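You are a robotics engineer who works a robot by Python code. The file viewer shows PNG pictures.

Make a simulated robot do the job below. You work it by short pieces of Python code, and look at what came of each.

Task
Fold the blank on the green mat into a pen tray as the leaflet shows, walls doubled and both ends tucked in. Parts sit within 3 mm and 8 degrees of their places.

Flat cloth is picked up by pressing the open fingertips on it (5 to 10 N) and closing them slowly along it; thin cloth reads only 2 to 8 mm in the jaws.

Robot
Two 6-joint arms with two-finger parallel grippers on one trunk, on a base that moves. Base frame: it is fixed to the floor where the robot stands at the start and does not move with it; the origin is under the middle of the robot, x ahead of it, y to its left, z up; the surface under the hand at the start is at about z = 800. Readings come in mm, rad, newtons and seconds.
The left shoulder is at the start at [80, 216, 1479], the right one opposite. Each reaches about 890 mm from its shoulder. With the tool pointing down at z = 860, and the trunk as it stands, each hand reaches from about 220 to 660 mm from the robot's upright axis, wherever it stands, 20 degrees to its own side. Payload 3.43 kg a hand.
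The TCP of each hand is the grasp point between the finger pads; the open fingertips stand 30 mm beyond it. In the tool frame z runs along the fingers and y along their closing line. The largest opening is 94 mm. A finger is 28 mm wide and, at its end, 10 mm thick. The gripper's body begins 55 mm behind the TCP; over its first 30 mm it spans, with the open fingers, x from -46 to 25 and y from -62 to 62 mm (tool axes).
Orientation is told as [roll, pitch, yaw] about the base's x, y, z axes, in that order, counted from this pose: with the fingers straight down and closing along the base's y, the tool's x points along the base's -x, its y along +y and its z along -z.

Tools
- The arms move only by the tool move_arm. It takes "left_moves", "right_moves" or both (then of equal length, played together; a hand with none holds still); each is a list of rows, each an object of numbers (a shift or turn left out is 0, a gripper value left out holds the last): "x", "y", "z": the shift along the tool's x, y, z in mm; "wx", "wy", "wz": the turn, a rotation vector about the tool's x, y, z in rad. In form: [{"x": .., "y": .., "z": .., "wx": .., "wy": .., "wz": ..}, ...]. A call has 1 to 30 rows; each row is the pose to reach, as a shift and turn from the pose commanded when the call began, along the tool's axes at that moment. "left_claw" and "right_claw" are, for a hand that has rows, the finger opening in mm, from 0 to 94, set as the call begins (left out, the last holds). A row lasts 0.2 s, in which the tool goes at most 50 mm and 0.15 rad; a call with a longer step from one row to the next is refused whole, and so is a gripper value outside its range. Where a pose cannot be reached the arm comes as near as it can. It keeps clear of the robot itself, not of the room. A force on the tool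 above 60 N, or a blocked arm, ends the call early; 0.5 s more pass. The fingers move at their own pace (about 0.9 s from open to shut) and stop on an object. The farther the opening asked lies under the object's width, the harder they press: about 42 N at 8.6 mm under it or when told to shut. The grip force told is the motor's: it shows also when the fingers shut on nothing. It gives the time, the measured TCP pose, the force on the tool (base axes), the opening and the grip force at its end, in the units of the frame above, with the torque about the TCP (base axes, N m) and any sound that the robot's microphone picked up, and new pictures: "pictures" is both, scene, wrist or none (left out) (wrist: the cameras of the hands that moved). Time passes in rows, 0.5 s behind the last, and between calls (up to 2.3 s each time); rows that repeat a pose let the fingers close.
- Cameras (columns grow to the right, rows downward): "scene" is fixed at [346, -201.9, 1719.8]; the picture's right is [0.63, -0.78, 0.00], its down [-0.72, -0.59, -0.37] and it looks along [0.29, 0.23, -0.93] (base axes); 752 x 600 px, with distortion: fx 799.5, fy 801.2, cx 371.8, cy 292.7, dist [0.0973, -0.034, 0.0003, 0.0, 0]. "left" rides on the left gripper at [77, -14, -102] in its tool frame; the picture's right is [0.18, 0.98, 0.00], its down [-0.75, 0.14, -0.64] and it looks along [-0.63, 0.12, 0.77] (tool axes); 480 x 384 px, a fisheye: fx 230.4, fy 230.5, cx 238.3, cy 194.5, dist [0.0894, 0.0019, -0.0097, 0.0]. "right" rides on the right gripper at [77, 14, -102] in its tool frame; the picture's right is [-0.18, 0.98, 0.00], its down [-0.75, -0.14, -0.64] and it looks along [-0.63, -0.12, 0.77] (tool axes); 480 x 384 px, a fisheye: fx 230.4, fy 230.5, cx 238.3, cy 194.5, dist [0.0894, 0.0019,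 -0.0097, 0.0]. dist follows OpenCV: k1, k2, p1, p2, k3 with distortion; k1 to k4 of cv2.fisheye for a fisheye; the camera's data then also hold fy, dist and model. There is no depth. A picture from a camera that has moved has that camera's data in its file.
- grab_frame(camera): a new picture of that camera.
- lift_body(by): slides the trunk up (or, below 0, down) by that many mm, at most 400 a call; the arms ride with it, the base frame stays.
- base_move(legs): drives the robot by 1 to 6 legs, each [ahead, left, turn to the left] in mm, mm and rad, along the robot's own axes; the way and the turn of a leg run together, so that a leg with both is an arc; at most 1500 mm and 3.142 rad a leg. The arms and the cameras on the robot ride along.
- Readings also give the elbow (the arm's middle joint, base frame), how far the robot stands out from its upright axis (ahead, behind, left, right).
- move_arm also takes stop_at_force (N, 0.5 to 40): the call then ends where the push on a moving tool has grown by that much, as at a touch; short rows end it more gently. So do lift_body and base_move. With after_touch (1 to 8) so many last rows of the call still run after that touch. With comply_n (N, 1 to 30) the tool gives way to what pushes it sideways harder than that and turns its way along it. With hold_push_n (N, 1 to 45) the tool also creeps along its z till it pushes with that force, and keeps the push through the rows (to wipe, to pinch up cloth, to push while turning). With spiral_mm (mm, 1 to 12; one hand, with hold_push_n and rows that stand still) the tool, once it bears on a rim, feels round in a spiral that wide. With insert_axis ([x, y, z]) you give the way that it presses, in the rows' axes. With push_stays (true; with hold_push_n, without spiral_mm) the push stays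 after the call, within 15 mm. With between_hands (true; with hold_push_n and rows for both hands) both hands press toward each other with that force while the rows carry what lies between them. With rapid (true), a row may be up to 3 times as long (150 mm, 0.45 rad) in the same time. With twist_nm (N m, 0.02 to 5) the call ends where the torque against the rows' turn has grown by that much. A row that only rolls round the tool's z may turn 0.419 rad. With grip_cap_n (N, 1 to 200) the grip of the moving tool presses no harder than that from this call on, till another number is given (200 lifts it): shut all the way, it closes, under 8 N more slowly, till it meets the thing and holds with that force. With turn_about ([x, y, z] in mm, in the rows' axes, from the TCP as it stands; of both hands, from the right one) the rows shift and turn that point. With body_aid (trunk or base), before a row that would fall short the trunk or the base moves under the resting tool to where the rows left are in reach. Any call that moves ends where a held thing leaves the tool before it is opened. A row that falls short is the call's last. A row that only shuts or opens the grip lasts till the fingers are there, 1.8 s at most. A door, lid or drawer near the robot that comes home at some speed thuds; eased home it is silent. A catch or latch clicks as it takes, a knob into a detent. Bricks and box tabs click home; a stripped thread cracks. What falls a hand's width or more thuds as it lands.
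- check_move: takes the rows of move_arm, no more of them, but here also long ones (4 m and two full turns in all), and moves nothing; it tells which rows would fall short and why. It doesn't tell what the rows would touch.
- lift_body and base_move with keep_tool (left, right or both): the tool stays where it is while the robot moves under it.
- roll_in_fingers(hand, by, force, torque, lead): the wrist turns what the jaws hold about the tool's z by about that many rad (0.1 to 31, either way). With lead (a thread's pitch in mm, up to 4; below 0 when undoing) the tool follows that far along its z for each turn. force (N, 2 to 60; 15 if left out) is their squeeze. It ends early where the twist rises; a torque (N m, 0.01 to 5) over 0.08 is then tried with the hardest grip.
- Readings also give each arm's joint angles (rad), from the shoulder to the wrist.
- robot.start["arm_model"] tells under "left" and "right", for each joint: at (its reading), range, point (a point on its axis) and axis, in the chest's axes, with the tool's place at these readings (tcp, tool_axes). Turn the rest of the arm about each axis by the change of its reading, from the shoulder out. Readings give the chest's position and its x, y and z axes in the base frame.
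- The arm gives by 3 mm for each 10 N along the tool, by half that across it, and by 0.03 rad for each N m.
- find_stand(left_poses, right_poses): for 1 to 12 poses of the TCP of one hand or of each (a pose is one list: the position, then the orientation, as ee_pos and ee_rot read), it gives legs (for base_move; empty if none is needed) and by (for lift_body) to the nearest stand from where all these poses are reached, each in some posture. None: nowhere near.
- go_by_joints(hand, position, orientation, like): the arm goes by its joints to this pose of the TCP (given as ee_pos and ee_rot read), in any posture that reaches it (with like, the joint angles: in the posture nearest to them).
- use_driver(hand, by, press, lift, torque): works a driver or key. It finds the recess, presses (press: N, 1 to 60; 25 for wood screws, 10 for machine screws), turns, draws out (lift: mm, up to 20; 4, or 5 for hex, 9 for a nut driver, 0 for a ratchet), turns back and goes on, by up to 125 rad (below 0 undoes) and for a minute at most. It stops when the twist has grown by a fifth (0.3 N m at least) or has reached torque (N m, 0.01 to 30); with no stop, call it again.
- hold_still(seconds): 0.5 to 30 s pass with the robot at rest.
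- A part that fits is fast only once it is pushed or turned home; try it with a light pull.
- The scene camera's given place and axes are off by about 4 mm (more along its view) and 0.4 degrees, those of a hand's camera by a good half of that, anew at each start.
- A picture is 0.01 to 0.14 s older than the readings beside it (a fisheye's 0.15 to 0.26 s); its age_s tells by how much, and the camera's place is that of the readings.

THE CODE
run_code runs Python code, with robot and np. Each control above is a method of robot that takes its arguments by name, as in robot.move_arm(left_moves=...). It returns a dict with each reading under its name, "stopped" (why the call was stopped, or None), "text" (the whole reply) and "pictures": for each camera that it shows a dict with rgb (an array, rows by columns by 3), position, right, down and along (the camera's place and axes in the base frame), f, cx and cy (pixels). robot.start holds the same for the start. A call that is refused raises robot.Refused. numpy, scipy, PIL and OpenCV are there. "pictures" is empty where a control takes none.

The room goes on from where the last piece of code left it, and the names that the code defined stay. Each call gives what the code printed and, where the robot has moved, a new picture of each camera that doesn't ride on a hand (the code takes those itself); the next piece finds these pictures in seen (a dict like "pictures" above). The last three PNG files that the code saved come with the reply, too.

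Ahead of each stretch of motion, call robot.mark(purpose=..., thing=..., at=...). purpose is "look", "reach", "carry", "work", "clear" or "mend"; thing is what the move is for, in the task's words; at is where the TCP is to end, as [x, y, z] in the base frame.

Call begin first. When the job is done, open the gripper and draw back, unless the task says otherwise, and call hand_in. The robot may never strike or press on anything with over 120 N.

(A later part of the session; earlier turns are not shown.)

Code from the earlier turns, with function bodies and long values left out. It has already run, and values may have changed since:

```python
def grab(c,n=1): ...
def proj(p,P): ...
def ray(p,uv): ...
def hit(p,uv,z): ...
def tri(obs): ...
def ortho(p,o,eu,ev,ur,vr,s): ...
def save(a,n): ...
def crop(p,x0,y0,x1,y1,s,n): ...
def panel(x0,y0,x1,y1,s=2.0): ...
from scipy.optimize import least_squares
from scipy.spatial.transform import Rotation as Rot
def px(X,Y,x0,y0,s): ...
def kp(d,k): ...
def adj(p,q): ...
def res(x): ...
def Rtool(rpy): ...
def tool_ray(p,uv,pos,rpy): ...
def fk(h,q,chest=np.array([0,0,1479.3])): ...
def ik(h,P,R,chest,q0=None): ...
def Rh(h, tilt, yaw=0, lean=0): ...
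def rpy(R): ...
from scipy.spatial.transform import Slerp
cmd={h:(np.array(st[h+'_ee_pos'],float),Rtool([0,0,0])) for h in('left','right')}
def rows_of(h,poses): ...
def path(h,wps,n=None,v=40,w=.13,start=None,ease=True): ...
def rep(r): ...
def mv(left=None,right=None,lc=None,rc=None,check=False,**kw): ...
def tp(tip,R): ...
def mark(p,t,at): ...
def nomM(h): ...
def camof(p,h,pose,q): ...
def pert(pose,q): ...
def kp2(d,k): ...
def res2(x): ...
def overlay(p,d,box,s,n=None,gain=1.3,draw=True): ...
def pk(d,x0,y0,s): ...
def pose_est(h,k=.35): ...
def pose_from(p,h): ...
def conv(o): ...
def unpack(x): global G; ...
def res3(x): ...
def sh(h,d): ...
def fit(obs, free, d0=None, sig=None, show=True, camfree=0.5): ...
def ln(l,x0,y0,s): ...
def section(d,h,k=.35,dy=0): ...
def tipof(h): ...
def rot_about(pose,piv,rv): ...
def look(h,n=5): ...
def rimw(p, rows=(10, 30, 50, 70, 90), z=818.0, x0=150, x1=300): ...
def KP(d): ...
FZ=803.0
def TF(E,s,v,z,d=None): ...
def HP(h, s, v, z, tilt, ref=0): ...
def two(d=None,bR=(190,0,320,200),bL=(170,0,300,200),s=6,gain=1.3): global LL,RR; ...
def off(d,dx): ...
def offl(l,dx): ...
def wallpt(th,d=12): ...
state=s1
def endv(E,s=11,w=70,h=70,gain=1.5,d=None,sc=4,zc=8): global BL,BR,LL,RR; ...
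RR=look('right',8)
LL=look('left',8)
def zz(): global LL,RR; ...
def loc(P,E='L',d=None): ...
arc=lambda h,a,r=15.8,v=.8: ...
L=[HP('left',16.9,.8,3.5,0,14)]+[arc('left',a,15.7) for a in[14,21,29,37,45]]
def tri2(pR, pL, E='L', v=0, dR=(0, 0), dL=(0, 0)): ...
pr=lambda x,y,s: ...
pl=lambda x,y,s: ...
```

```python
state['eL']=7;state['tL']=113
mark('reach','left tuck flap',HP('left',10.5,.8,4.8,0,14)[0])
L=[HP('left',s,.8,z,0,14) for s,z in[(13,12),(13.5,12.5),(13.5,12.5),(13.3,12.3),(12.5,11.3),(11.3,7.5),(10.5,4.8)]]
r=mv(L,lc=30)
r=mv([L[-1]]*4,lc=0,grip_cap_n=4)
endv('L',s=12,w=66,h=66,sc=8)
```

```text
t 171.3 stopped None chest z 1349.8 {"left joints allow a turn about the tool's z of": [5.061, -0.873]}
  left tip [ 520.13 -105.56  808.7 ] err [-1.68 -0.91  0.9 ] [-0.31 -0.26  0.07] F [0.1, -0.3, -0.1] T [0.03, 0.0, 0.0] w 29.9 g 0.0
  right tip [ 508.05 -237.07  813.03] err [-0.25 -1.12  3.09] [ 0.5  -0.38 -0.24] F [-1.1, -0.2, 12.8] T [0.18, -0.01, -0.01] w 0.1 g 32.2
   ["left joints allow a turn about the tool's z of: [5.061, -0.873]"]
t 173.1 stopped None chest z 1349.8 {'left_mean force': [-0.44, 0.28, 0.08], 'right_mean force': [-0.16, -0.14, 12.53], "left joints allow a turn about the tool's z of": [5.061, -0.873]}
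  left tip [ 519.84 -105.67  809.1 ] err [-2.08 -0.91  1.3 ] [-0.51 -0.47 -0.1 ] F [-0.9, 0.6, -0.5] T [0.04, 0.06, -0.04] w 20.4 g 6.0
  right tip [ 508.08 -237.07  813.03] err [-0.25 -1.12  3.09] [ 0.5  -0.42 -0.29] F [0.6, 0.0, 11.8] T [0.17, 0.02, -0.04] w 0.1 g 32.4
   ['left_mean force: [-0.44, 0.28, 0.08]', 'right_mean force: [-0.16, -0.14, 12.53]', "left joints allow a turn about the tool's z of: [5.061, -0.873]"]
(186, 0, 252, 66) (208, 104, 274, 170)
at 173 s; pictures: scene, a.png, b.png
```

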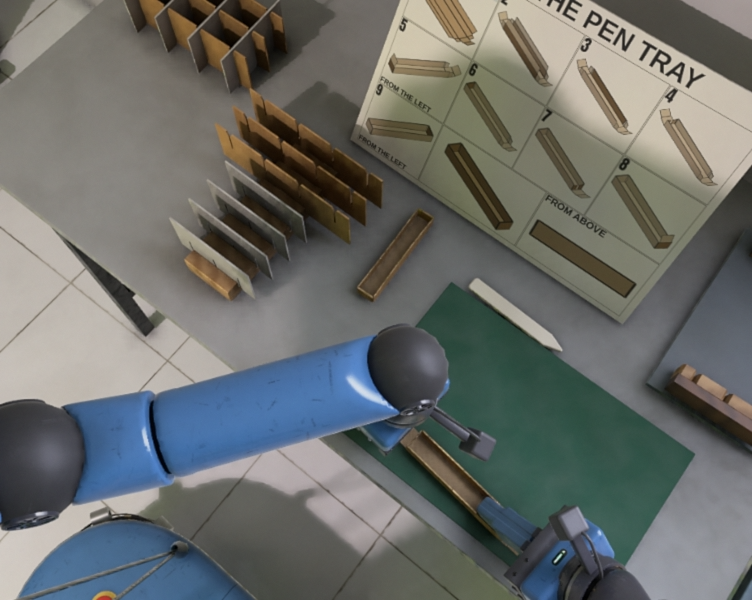

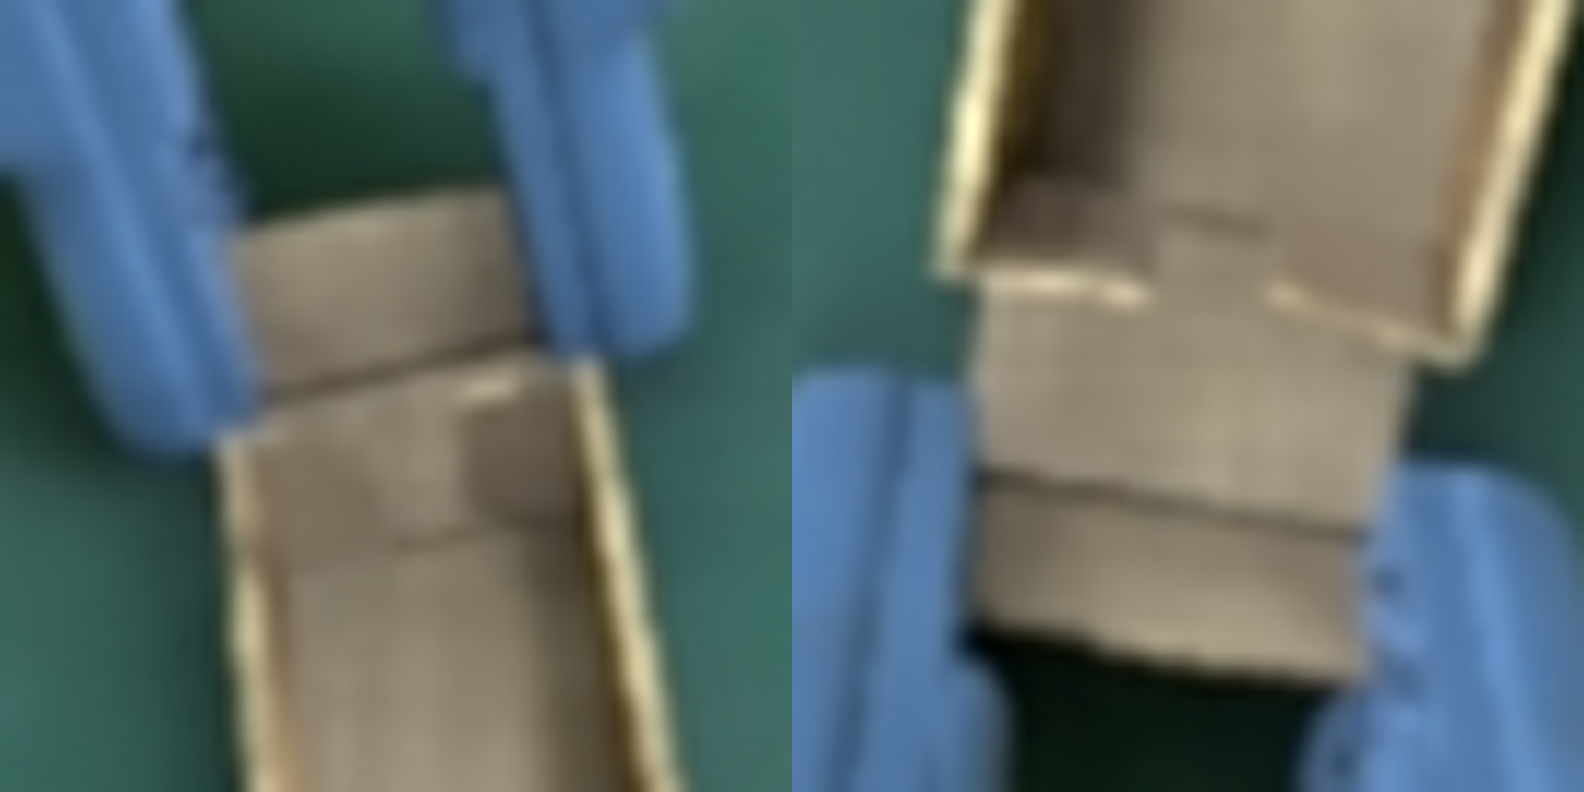

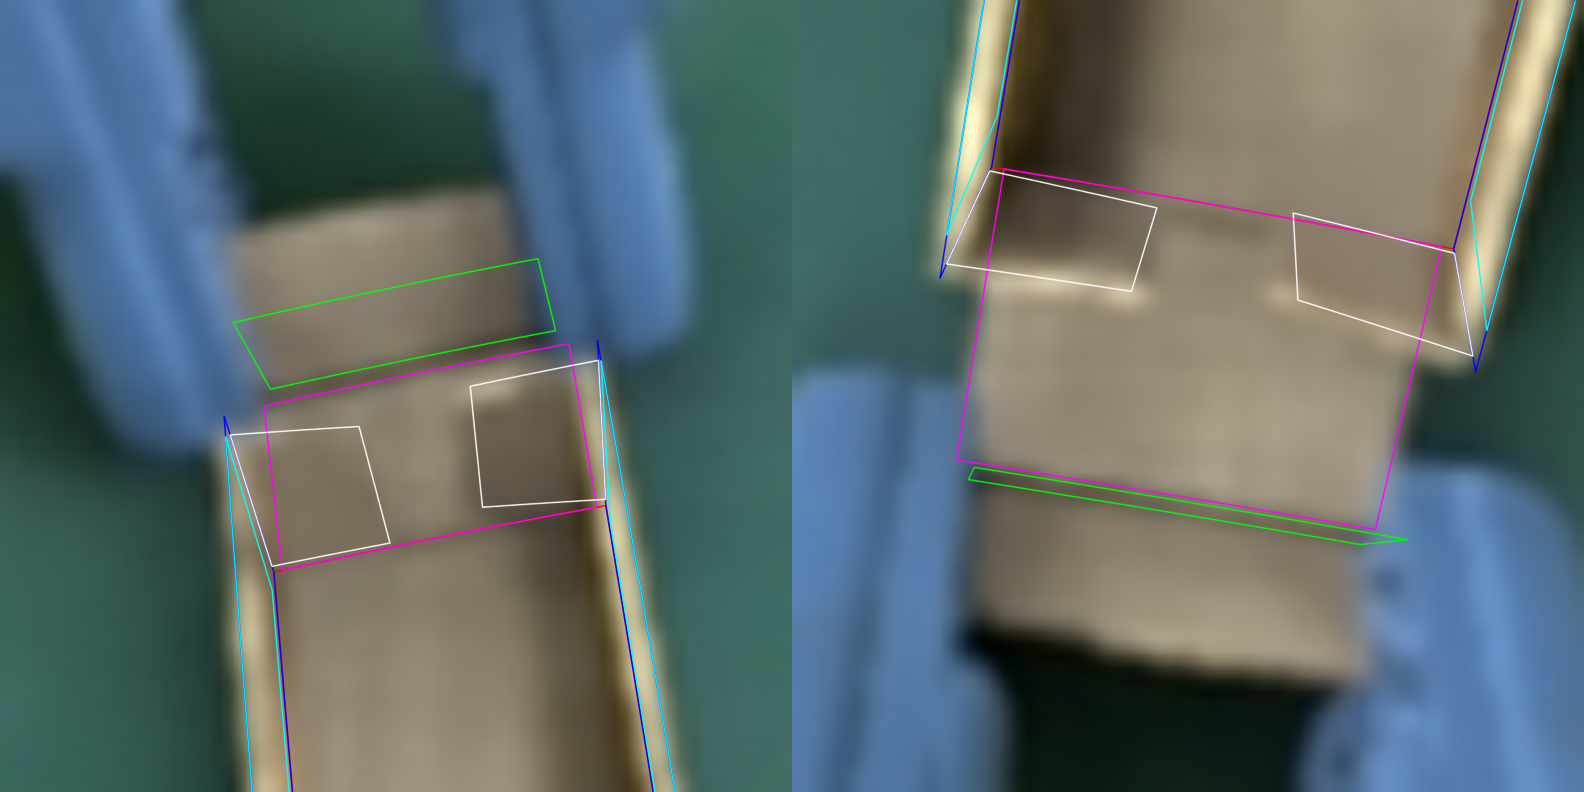

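```python
def ew(h,e,e0,s0,z0,v,tilt=0,r=15.1):
    a,b=np.radians([e,e0]);return HP(h,s0+r*(np.cos(a)-np.cos(b)),v,z0+r*(np.sin(a)-np.sin(b)),tilt,14)
L=[ew('left',e,7,10.5,4.8,.8) for e in[12,21,31,41,51,61,71,80,87,90]]
mark('work','left end wall',L[-1][0])
r=mv(L+[L[-1]]*2)
state['eL']=88;state['tL']=0
endv('L',s=12,w=66,h=66,sc=3)
```

```text
t 175.6 stopped None chest z 1349.8 {'left_mean force': [0.28, -0.11, -1.39], 'right_mean force': [-0.73, -0.15, 12.96], "left joints allow a turn about the tool's z of": [5.061, -0.873]}
  left tip [ 518.38 -119.71  820.8 ] err [-2.08 -0.1  -0.26] [-0.4  -0.54  0.18] F [-0.1, 0.4, -2.5] T [-0.01, 0.01, 0.03] w 20.4 g 6.1
  right tip [ 508.02 -236.99  813.33] err [-0.25 -1.12  3.29] [ 0.74 -0.33 -0.21] F [0.0, 0.5, 12.7] T [0.19, -0.03, 0.01] w 0.1 g 32.7
   ['left_mean force: [0.28, -0.11, -1.39]', 'right_mean force: [-0.73, -0.15, 12.96]', "left joints allow a turn about the tool's z of: [5.061, -0.873]"]
(187, 2, 253, 68) (203, 109, 269, 175)
at 176 s; pictures: scene, a.png, b.png
```

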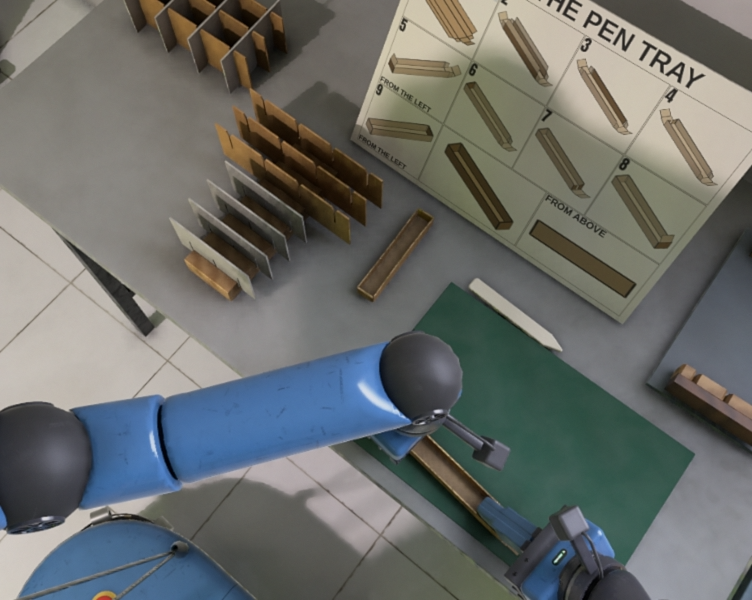

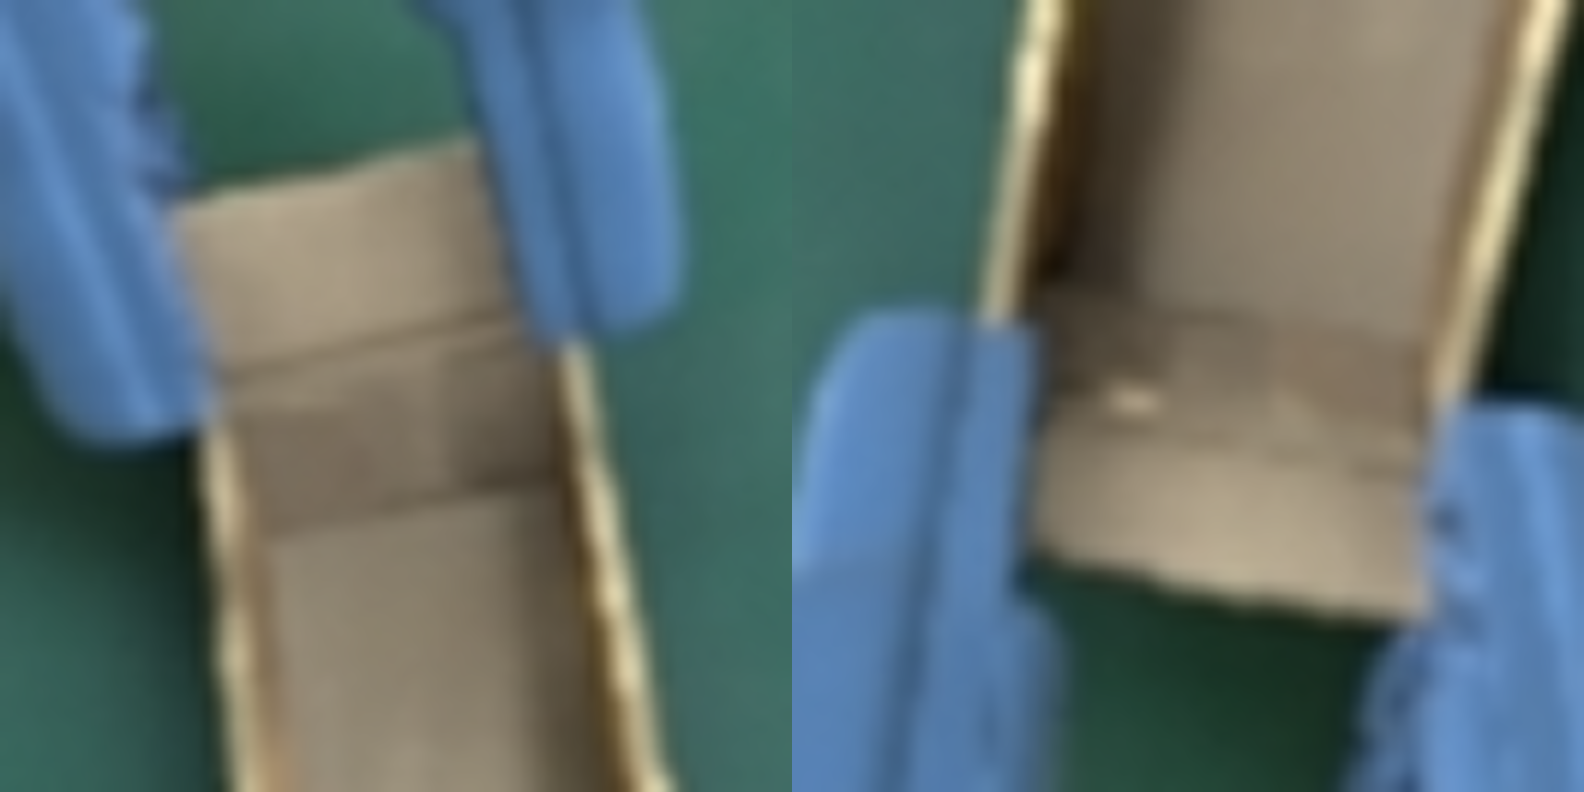

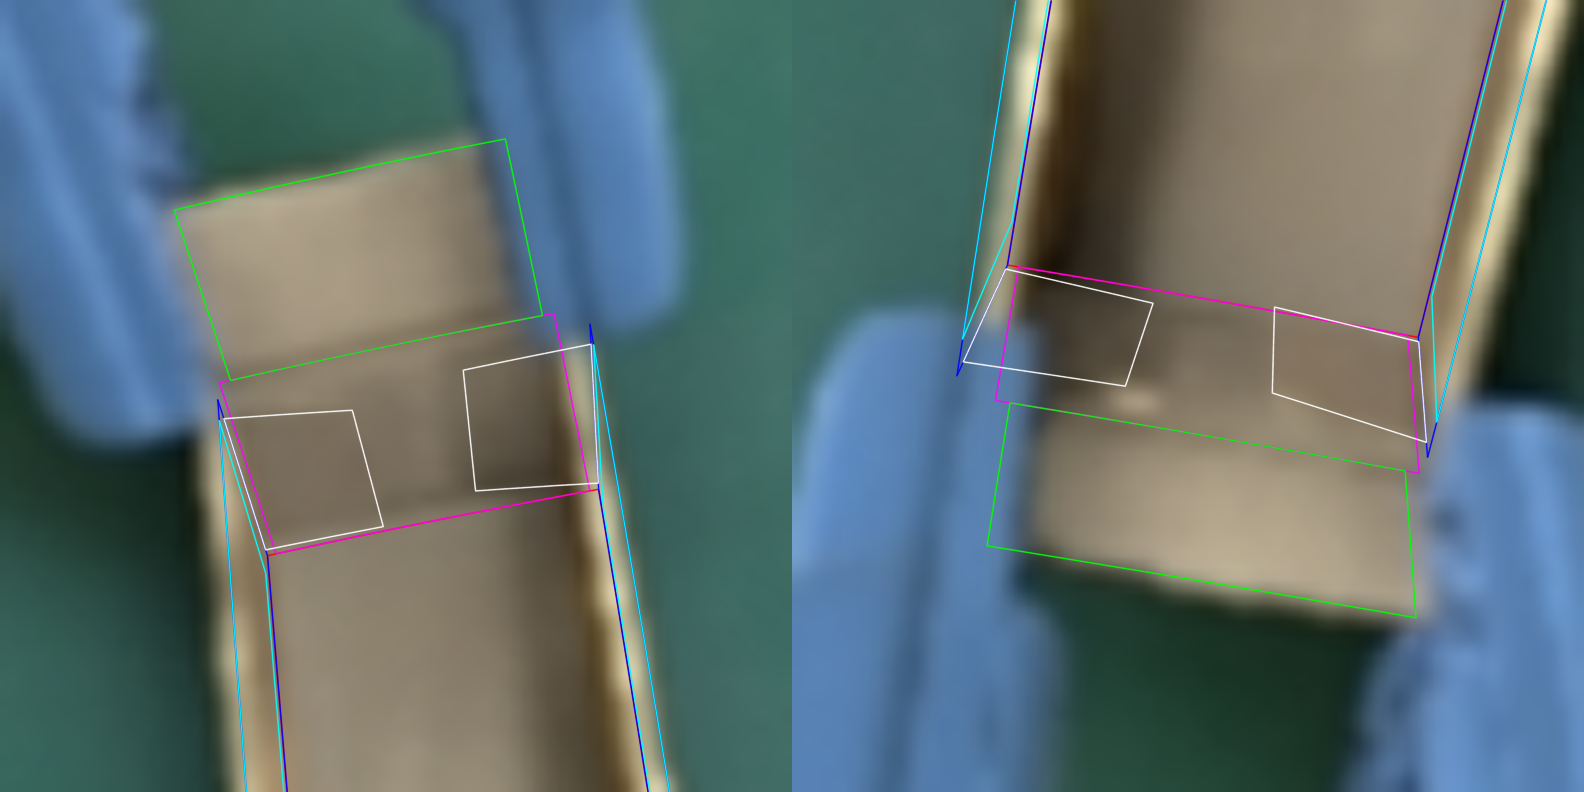

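```python
P0=cmd['left'];u=TF('L',1,0,0)-TF('L',0,0,0)
r=mv([(P0[0]-.5*u+[0,0,-1.7],P0[1])]*2)
mark('reach','left tuck flap',HP('left',13,.5,19,0,14)[0])
L=[cmd['left']]*3+path('left',[HP('left',13,.5,19,0,14)],n=4)
r=mv(L+[L[-1]],lc=28,grip_cap_n=200)
endv('L',s=12,w=66,h=66,sc=3)
```

```text
t 176.2 stopped None chest z 1349.8 {"left joints allow a turn about the tool's z of": [5.061, -0.873]}
  left tip [ 519.28 -120.11  820.1 ] err [-1.13  0.    0.74] [-0.4  -0.54  0.07] F [0.4, -0.6, -1.7] T [0.03, 0.04, 0.01] w 20.4 g 5.8
  right tip [ 508.06 -237.05  813.16] err [-0.25 -1.12  3.19] [ 0.56 -0.31 -0.33] F [-1.1, 0.7, 12.4] T [0.15, -0.04, 0.02] w 0.1 g 32.3
   ["left joints allow a turn about the tool's z of: [5.061, -0.873]"]
t 178.4 stopped None chest z 1349.8 {"left joints allow a turn about the tool's z of": [5.061, -0.873]}
  left tip [ 521.55 -102.74  822.2 ] err [-0.33 -0.53  0.2 ] [-0.45 -0.47  0.07] F [0.7, 0.7, -0.5] T [-0.01, -0.02, -0.01] w 28.3 g 0.1
  right tip [ 508.06 -237.05  813.06] err [-0.25 -1.12  3.09] [ 0.56 -0.31 -0.33] F [0.4, -0.8, 12.1] T [0.2, -0.02, 0.0] w 0.1 g 32.3
   ["left joints allow a turn about the tool's z of: [5.061, -0.873]"]
(186, 2, 252, 68) (210, 85, 276, 151)
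at 179 s; pictures: scene, a.png, b.png
```

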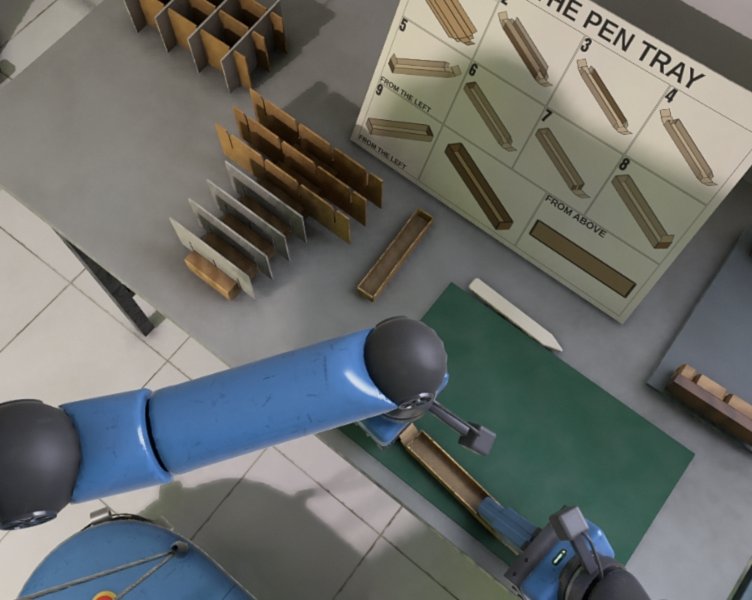

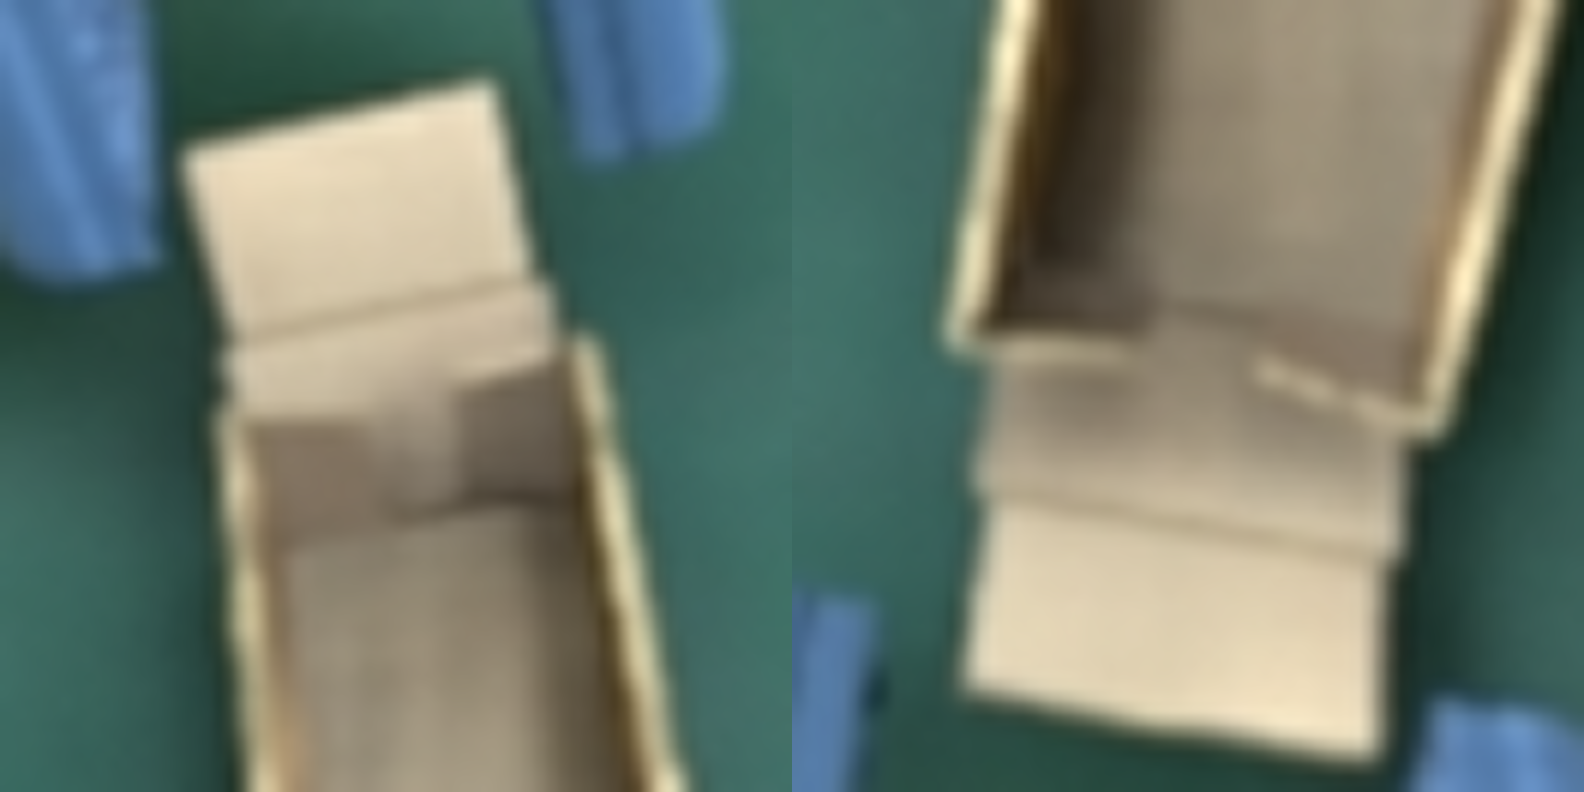

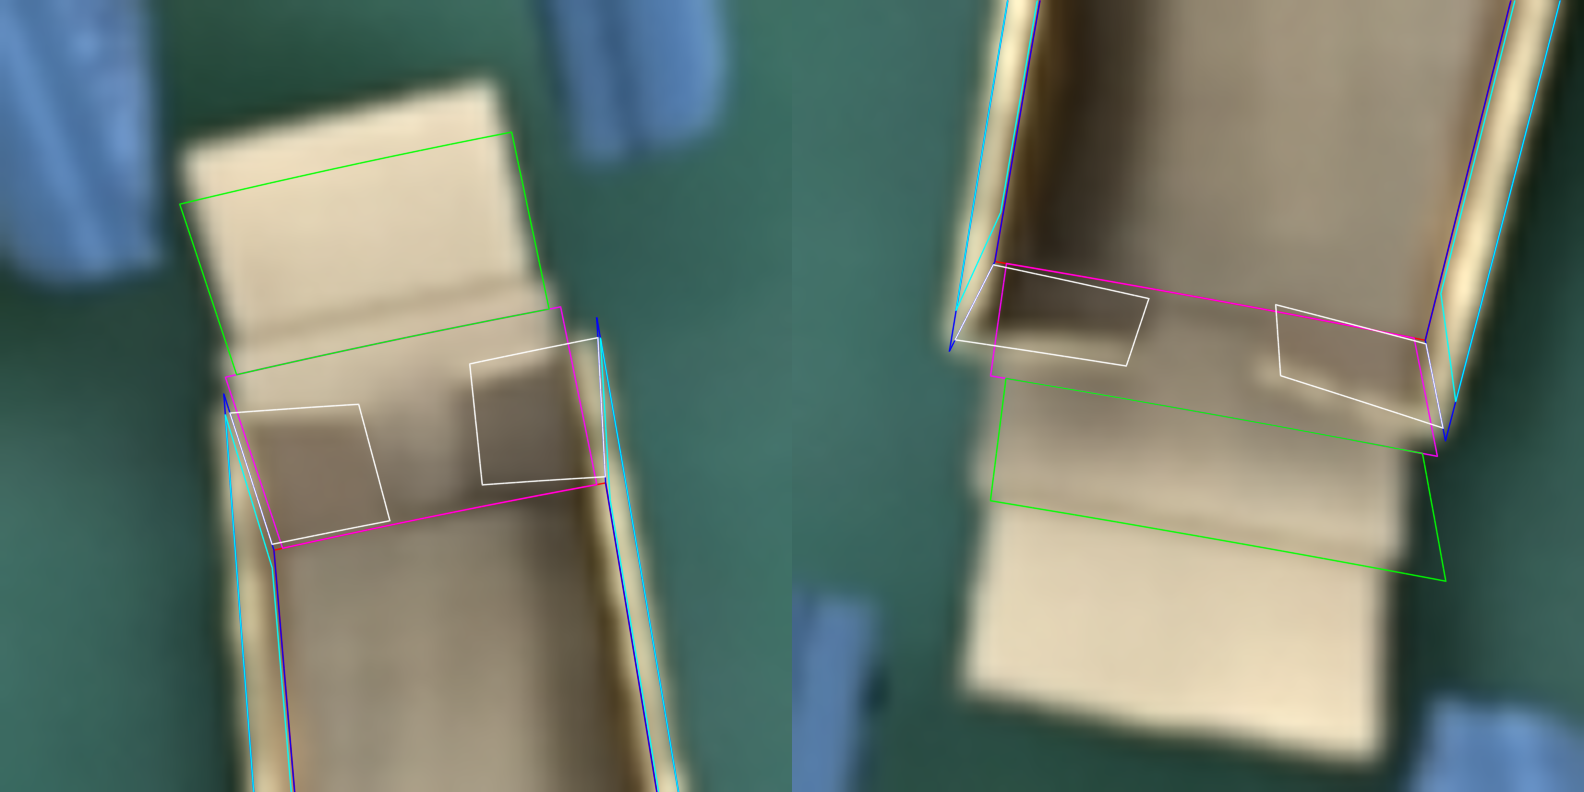

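```python
print('tuck tip',tri2(pr(340,112,12),pl(1170,733,12)))
print('crease',tri2(pr(390,308,12),pl(1190,522,12)))
print('ear top N root',tri2(pr(225,400,12),pl(1435,432,12),v=-11), 'F root',tri2(pr(585,335,12),pl(960,348,12)))
```

```text
tuck tip [13.8 25.9]
crease [ 7.9 12.9]
ear top N root [-0.1 14.5] F root [ 0.5 13.1]
at 179 s; pictures: none, as the robot has not moved
```

```python
def RQ(E,tau,lam=35):
    e=1 if E=='L' else -1
    return Rot.from_euler('z',np.radians(state['yaw']+90)).as_matrix()@Rot.from_euler('x',-e*np.radians(tau)).as_matrix()@Rot.from_euler('y',-np.radians(lam)).as_matrix()@Rtool([0,0,0])
def HW(E,a,n,e,v=-2.0,lam=35,o=(0,0)):
    c,s_=np.cos(np.radians(e)),np.sin(np.radians(e));R=RQ(E,90-e,lam)
    return (TF(E,1+a*c-n*s_+o[0],v,a*s_+n*c+o[1])-R@np.array([14,0,30.]),R)
def fpts(pose,w):
    P,R=pose;return np.array([P+R@[x,sy*(w/2+y),z] for x in np.linspace(-14,14,8) for sy in(-1,1) for y in(0,5,10) for z in(30,25,20,12,3)])
state['eL']=62;state['tL']=4
goal=HW('L',30,-32,65)
def tpath(h,tips,Rs,n):
    # like path, but the fingertip point runs straight
    ps=path(h,[(np.array(t,float),R) for t,R in zip(tips,Rs)],n=n,start=(tipof(h),cmd[h][1]))
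    return [tp(t,R) for t,R in ps]
gt=goal[0]+30*goal[1][:,2]
sl=Slerp([0,1],Rot.from_matrix([cmd['left'][1],goal[1]]))
L=tpath('left',[TF('L',36,1,21),TF('L',46,3,25),gt],[sl(.04).as_matrix(),sl(.35).as_matrix(),goal[1]],15)
mv(L,check=True)
flap=np.array([TF('L',1+a*.44,v,a*.9) for a in np.linspace(0,29,12) for v in np.linspace(-11,11,8)])
for p in L:
    F=fpts(p,28);print(np.linalg.norm(F[:,None]-flap[None],axis=2).min().round(1),(F[:,2].min()-FZ).round(1),end=' | ')
mv([goal,HW('L',18,2.5,65),HW('L',9,4.6,90)],check=True)
```

```text
every row is in reach
7.3 20.0 | 8.8 19.6 | 10.0 19.0 | 10.4 18.3 | 11.0 17.7 | 10.1 16.3 | 8.2 14.4 | 6.8 12.6 | 6.1 10.8 | 5.5 9.2 | 5.3 7.7 | 5.5 6.3 | 5.9 5.1 | 6.9 4.0 | 7.5 3.5 | every row is in reach
at 181 s; pictures: scene
```

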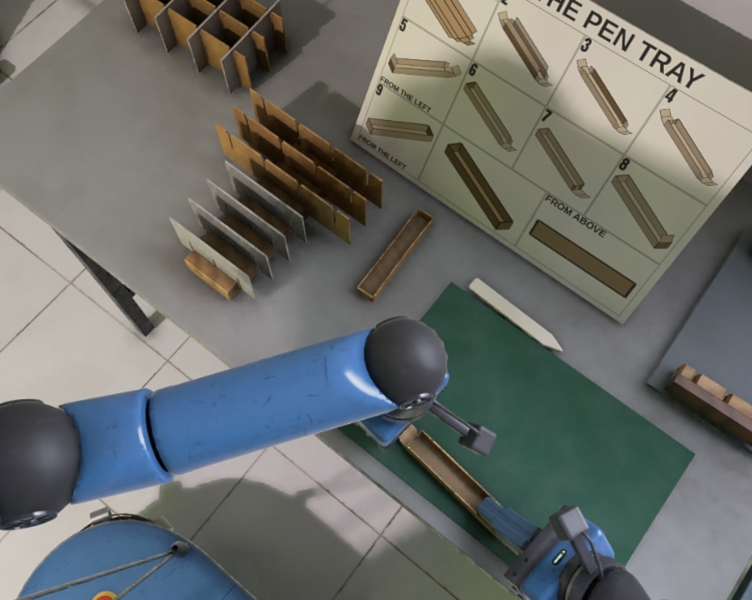

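```python
mark('reach','left tuck flap',goal[0])
L=[(P+[0,0,1.5*i/14],R) for i,(P,R) in enumerate(L)]
r=mv(L)
mark('work','left tuck flap',HW('L',9,.7,90)[0])
L=path('left',[HW('L',24,-22,65),HW('L',20,-12,65),HW('L',18.5,1.5,65)],n=8)
r=mv(L+[L[-1]]*2,lc=10)
state['tL']=75
endv('L',s=10,w=80,h=80,sc=5,zc=12)
```

```text
t 183.9 stopped None chest z 1349.8 {"left joints allow a turn about the tool's z of": [3.491, -2.269]}
  left tip [533.82 -85.08 826.01] err [ 1.13 -1.16  0.38] [-0.11 -0.57  0.05] F [0.0, 0.4, 0.3] T [0.01, 0.0, -0.01] w 28.3 g 0.1
  right tip [ 507.96 -237.05  813.06] err [-0.35 -1.12  3.09] [ 0.56 -0.31 -0.33] F [-0.2, 0.7, 11.7] T [0.16, -0.03, -0.04] w 0.1 g 32.9
   ["left joints allow a turn about the tool's z of: [3.491, -2.269]"]
t 186.0 stopped None chest z 1349.8 {'left_mean force': [0.09, 0.37, 0.2], 'right_mean force': [0.74, -0.08, 12.37], "left joints allow a turn about the tool's z of": [3.665, -2.269]}
  left tip [ 529.31 -119.89  827.89] err [ 0.24 -0.81  0.05] [-0.48 -0.23  0.16] F [-0.5, -0.1, -0.1] T [0.01, -0.01, 0.01] w 9.1 g 0.0
  right tip [ 507.96 -237.05  813.06] err [-0.35 -1.12  3.09] [ 0.56 -0.31 -0.33] F [0.2, 0.2, 12.5] T [0.17, -0.02, -0.01] w 0.1 g 32.1
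   ['left_mean force: [0.09, 0.37, 0.2]', 'right_mean force: [0.74, -0.08, 12.37]', "left joints allow a turn about the tool's z of: [3.665, -2.269]"]
(178, 0, 258, 80) (201, 92, 281, 172)
at 186 s; pictures: scene, a.png, b.png
```

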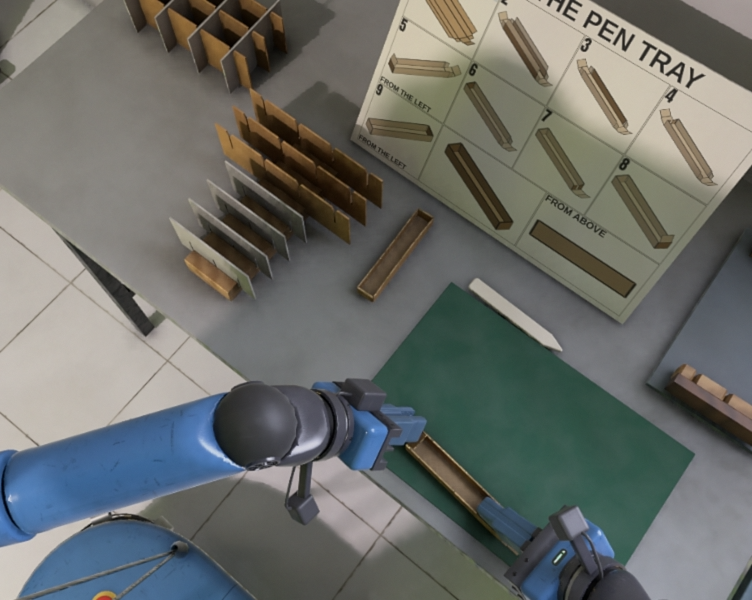

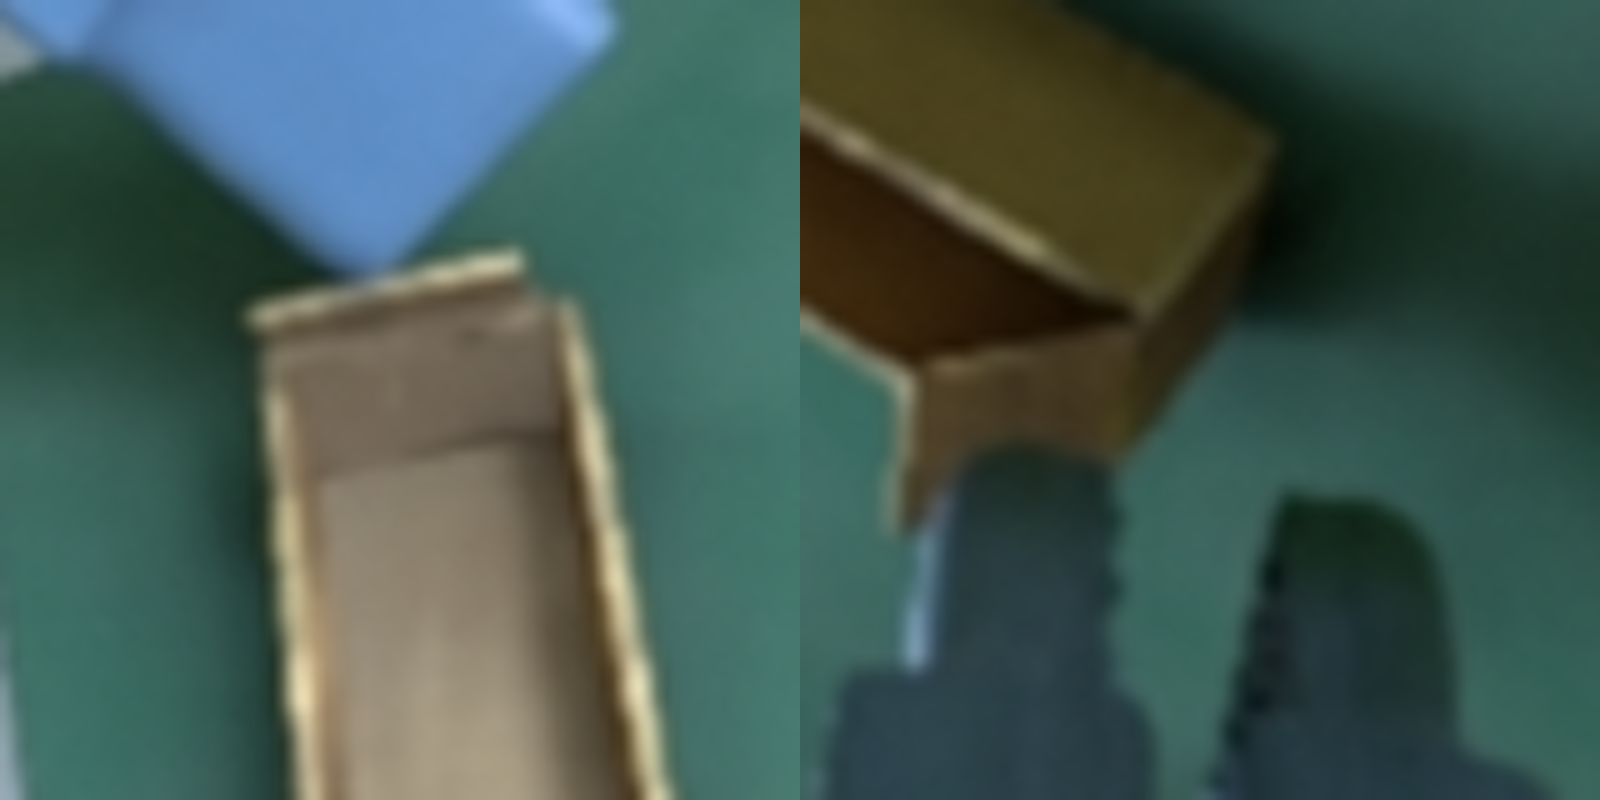

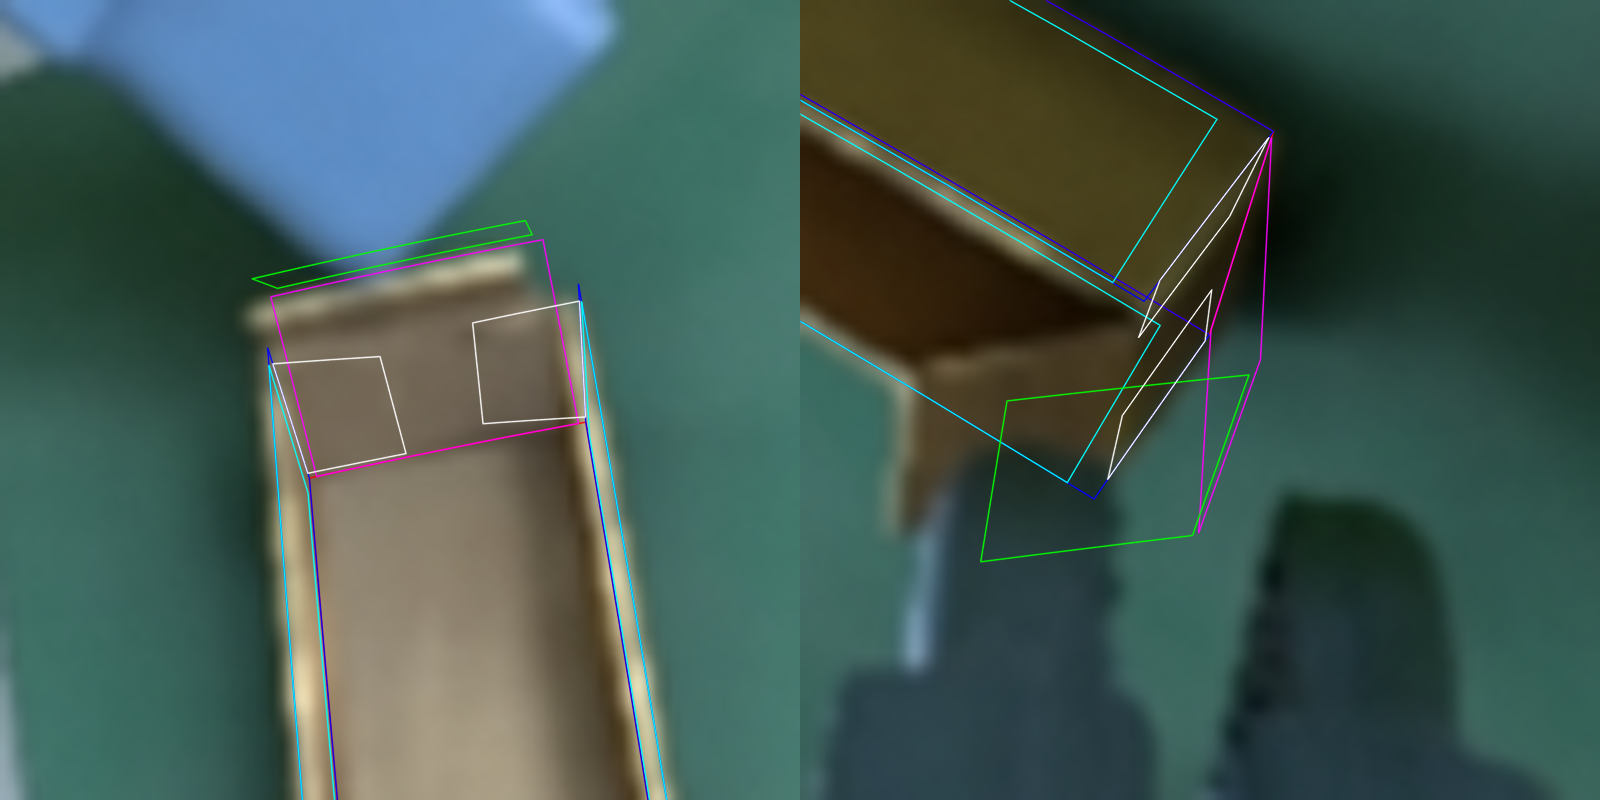

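```python
def HI(E,s,z,tau,w,v=-2.0,lam=35):
    # (s,z): the lowest corner of the inner pad
    R=RQ(E,tau,lam);t=np.radians(tau)
    return (TF(E,s+w/2*np.cos(t),v,z-w/2*np.sin(t))-R@np.array([14,0,30.]),R)
L=[HI('L',s,z,t,9.1,v) for s,z,t,v in[(1.5,19,25,-2),(-2,18,25,-2),(-5,16.8,22,-2),(-6.8,15.2,17,-2),(-7.4,13.3,11,-2.1),(-7.6,11,5,-2.3),(-7.6,8.8,1,-2.5),(-7.6,7.3,0,-2.6)]]
r=mv(L+[L[-1]]*2)
state['eL']=88;state['tL']=135
endv('L',s=10,w=80,h=80,sc=-2,zc=12)
```

```text
t 188.1 stopped None chest z 1349.8 {'left_mean force': [-0.36, 0.19, 0.05], 'right_mean force': [0.26, 0.07, 12.6], "left joints allow a turn about the tool's z of": [3.665, -2.094]}
  left tip [ 525.24 -132.62  819.23] err [-1.84  0.39  0.8 ] [-0.64 -0.29 -0.09] F [-0.4, -0.3, -0.5] T [-0.02, -0.02, 0.0] w 9.1 g 0.0
  right tip [ 507.96 -236.95  813.06] err [-0.35 -1.02  3.09] [ 0.56 -0.31 -0.33] F [0.6, -0.3, 12.1] T [0.16, 0.01, -0.02] w 0.1 g 32.8
   ['left_mean force: [-0.36, 0.19, 0.05]', 'right_mean force: [0.26, 0.07, 12.6]', "left joints allow a turn about the tool's z of: [3.665, -2.094]"]
(179, 0, 259, 80) (200, 107, 280, 187)
at 188 s; pictures: scene, a.png, b.png
```

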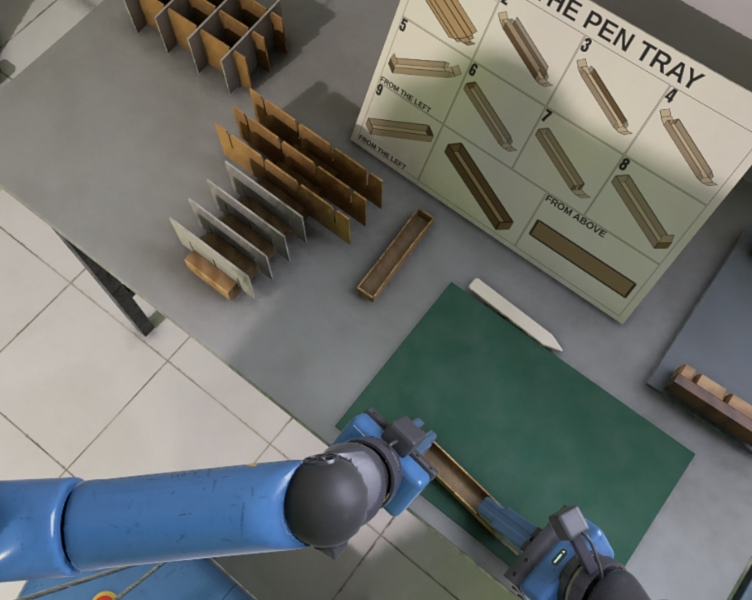

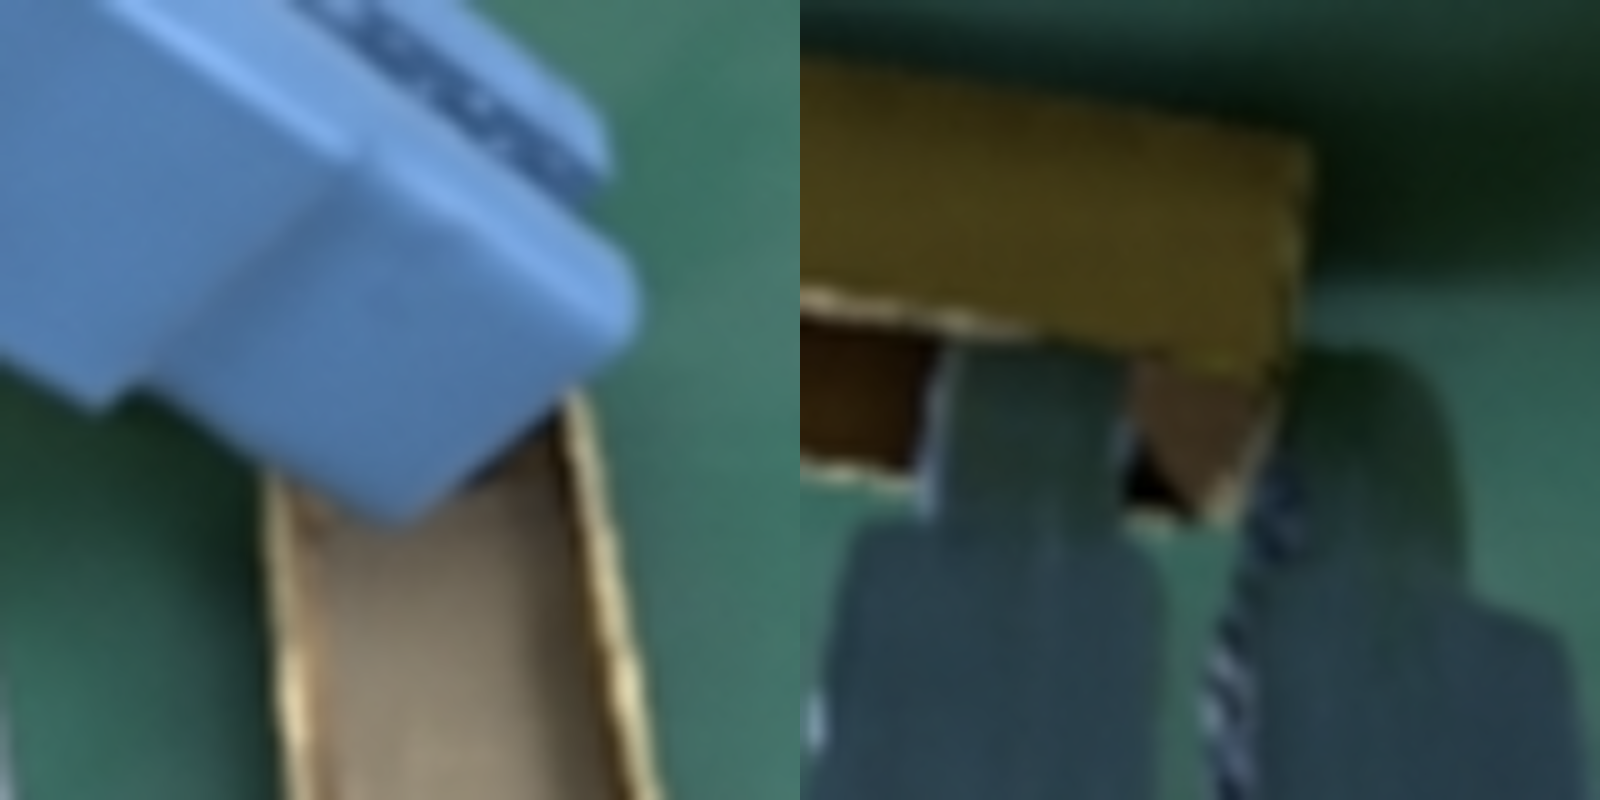

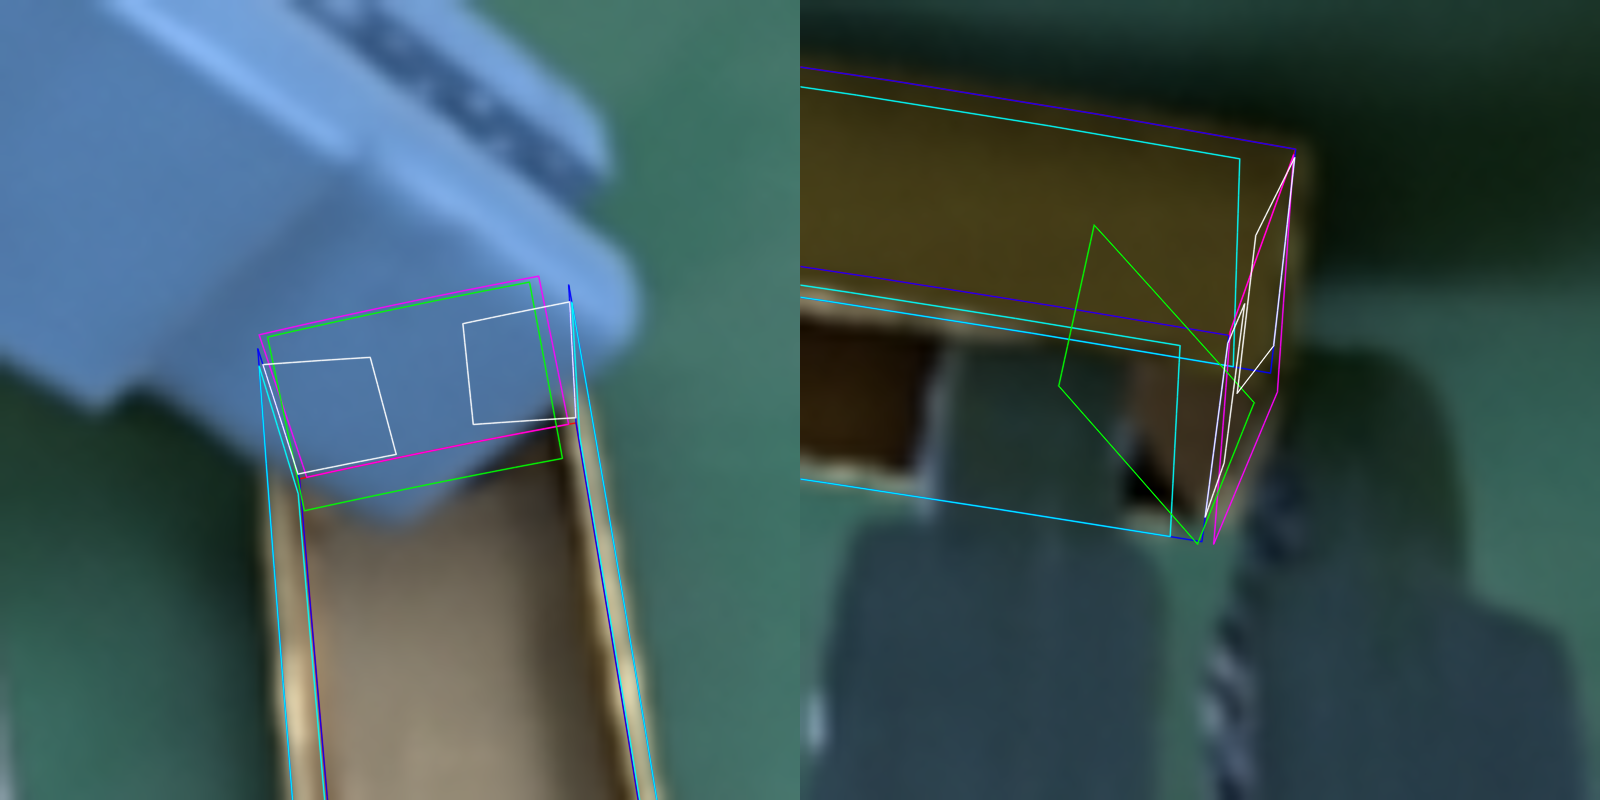

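```python
L=[HI('L',s,7.3,0,0,-1.7) for s in[-2.9,-2.2,-1.2,-.3,.3,.3,.3,.3]]
r=mv(L,lc=0,grip_cap_n=7)
print([l for l in r['text'].split('\n') if 'sound' in l or 'click' in l or 'heard' in l])
state['tL']=180
endv('L',s=10,w=80,h=80,sc=-2,zc=12)
```

```text
t 190.3 stopped None chest z 1349.9 {'left_mean force': [-0.05, -2.07, 1.04], 'right_mean force': [0.28, 0.3, 12.27], "left joints allow a turn about the tool's z of": [3.665, -2.094]}
  left tip [ 527.58 -130.59  819.05] err [-0.77 -0.95  0.6 ] [-0.55 -0.36  0.21] F [-0.2, -2.2, 0.4] T [-0.06, 0.02, 0.0] w 0.7 g 41.6
  right tip [ 507.89 -237.32  813.1 ] err [-0.45 -1.42  3.09] [ 0.68 -0.36 -0.37] F [0.4, -1.2, 12.6] T [0.15, -0.04, -0.01] w 0.1 g 32.9
   ['left_mean force: [-0.05, -2.07, 1.04]', 'right_mean force: [0.28, 0.3, 12.27]', "left joints allow a turn about the tool's z of: [3.665, -2.094]"]
[]
(179, 0, 259, 80) (197, 105, 277, 185)
at 190 s; pictures: scene, a.png, b.png
```

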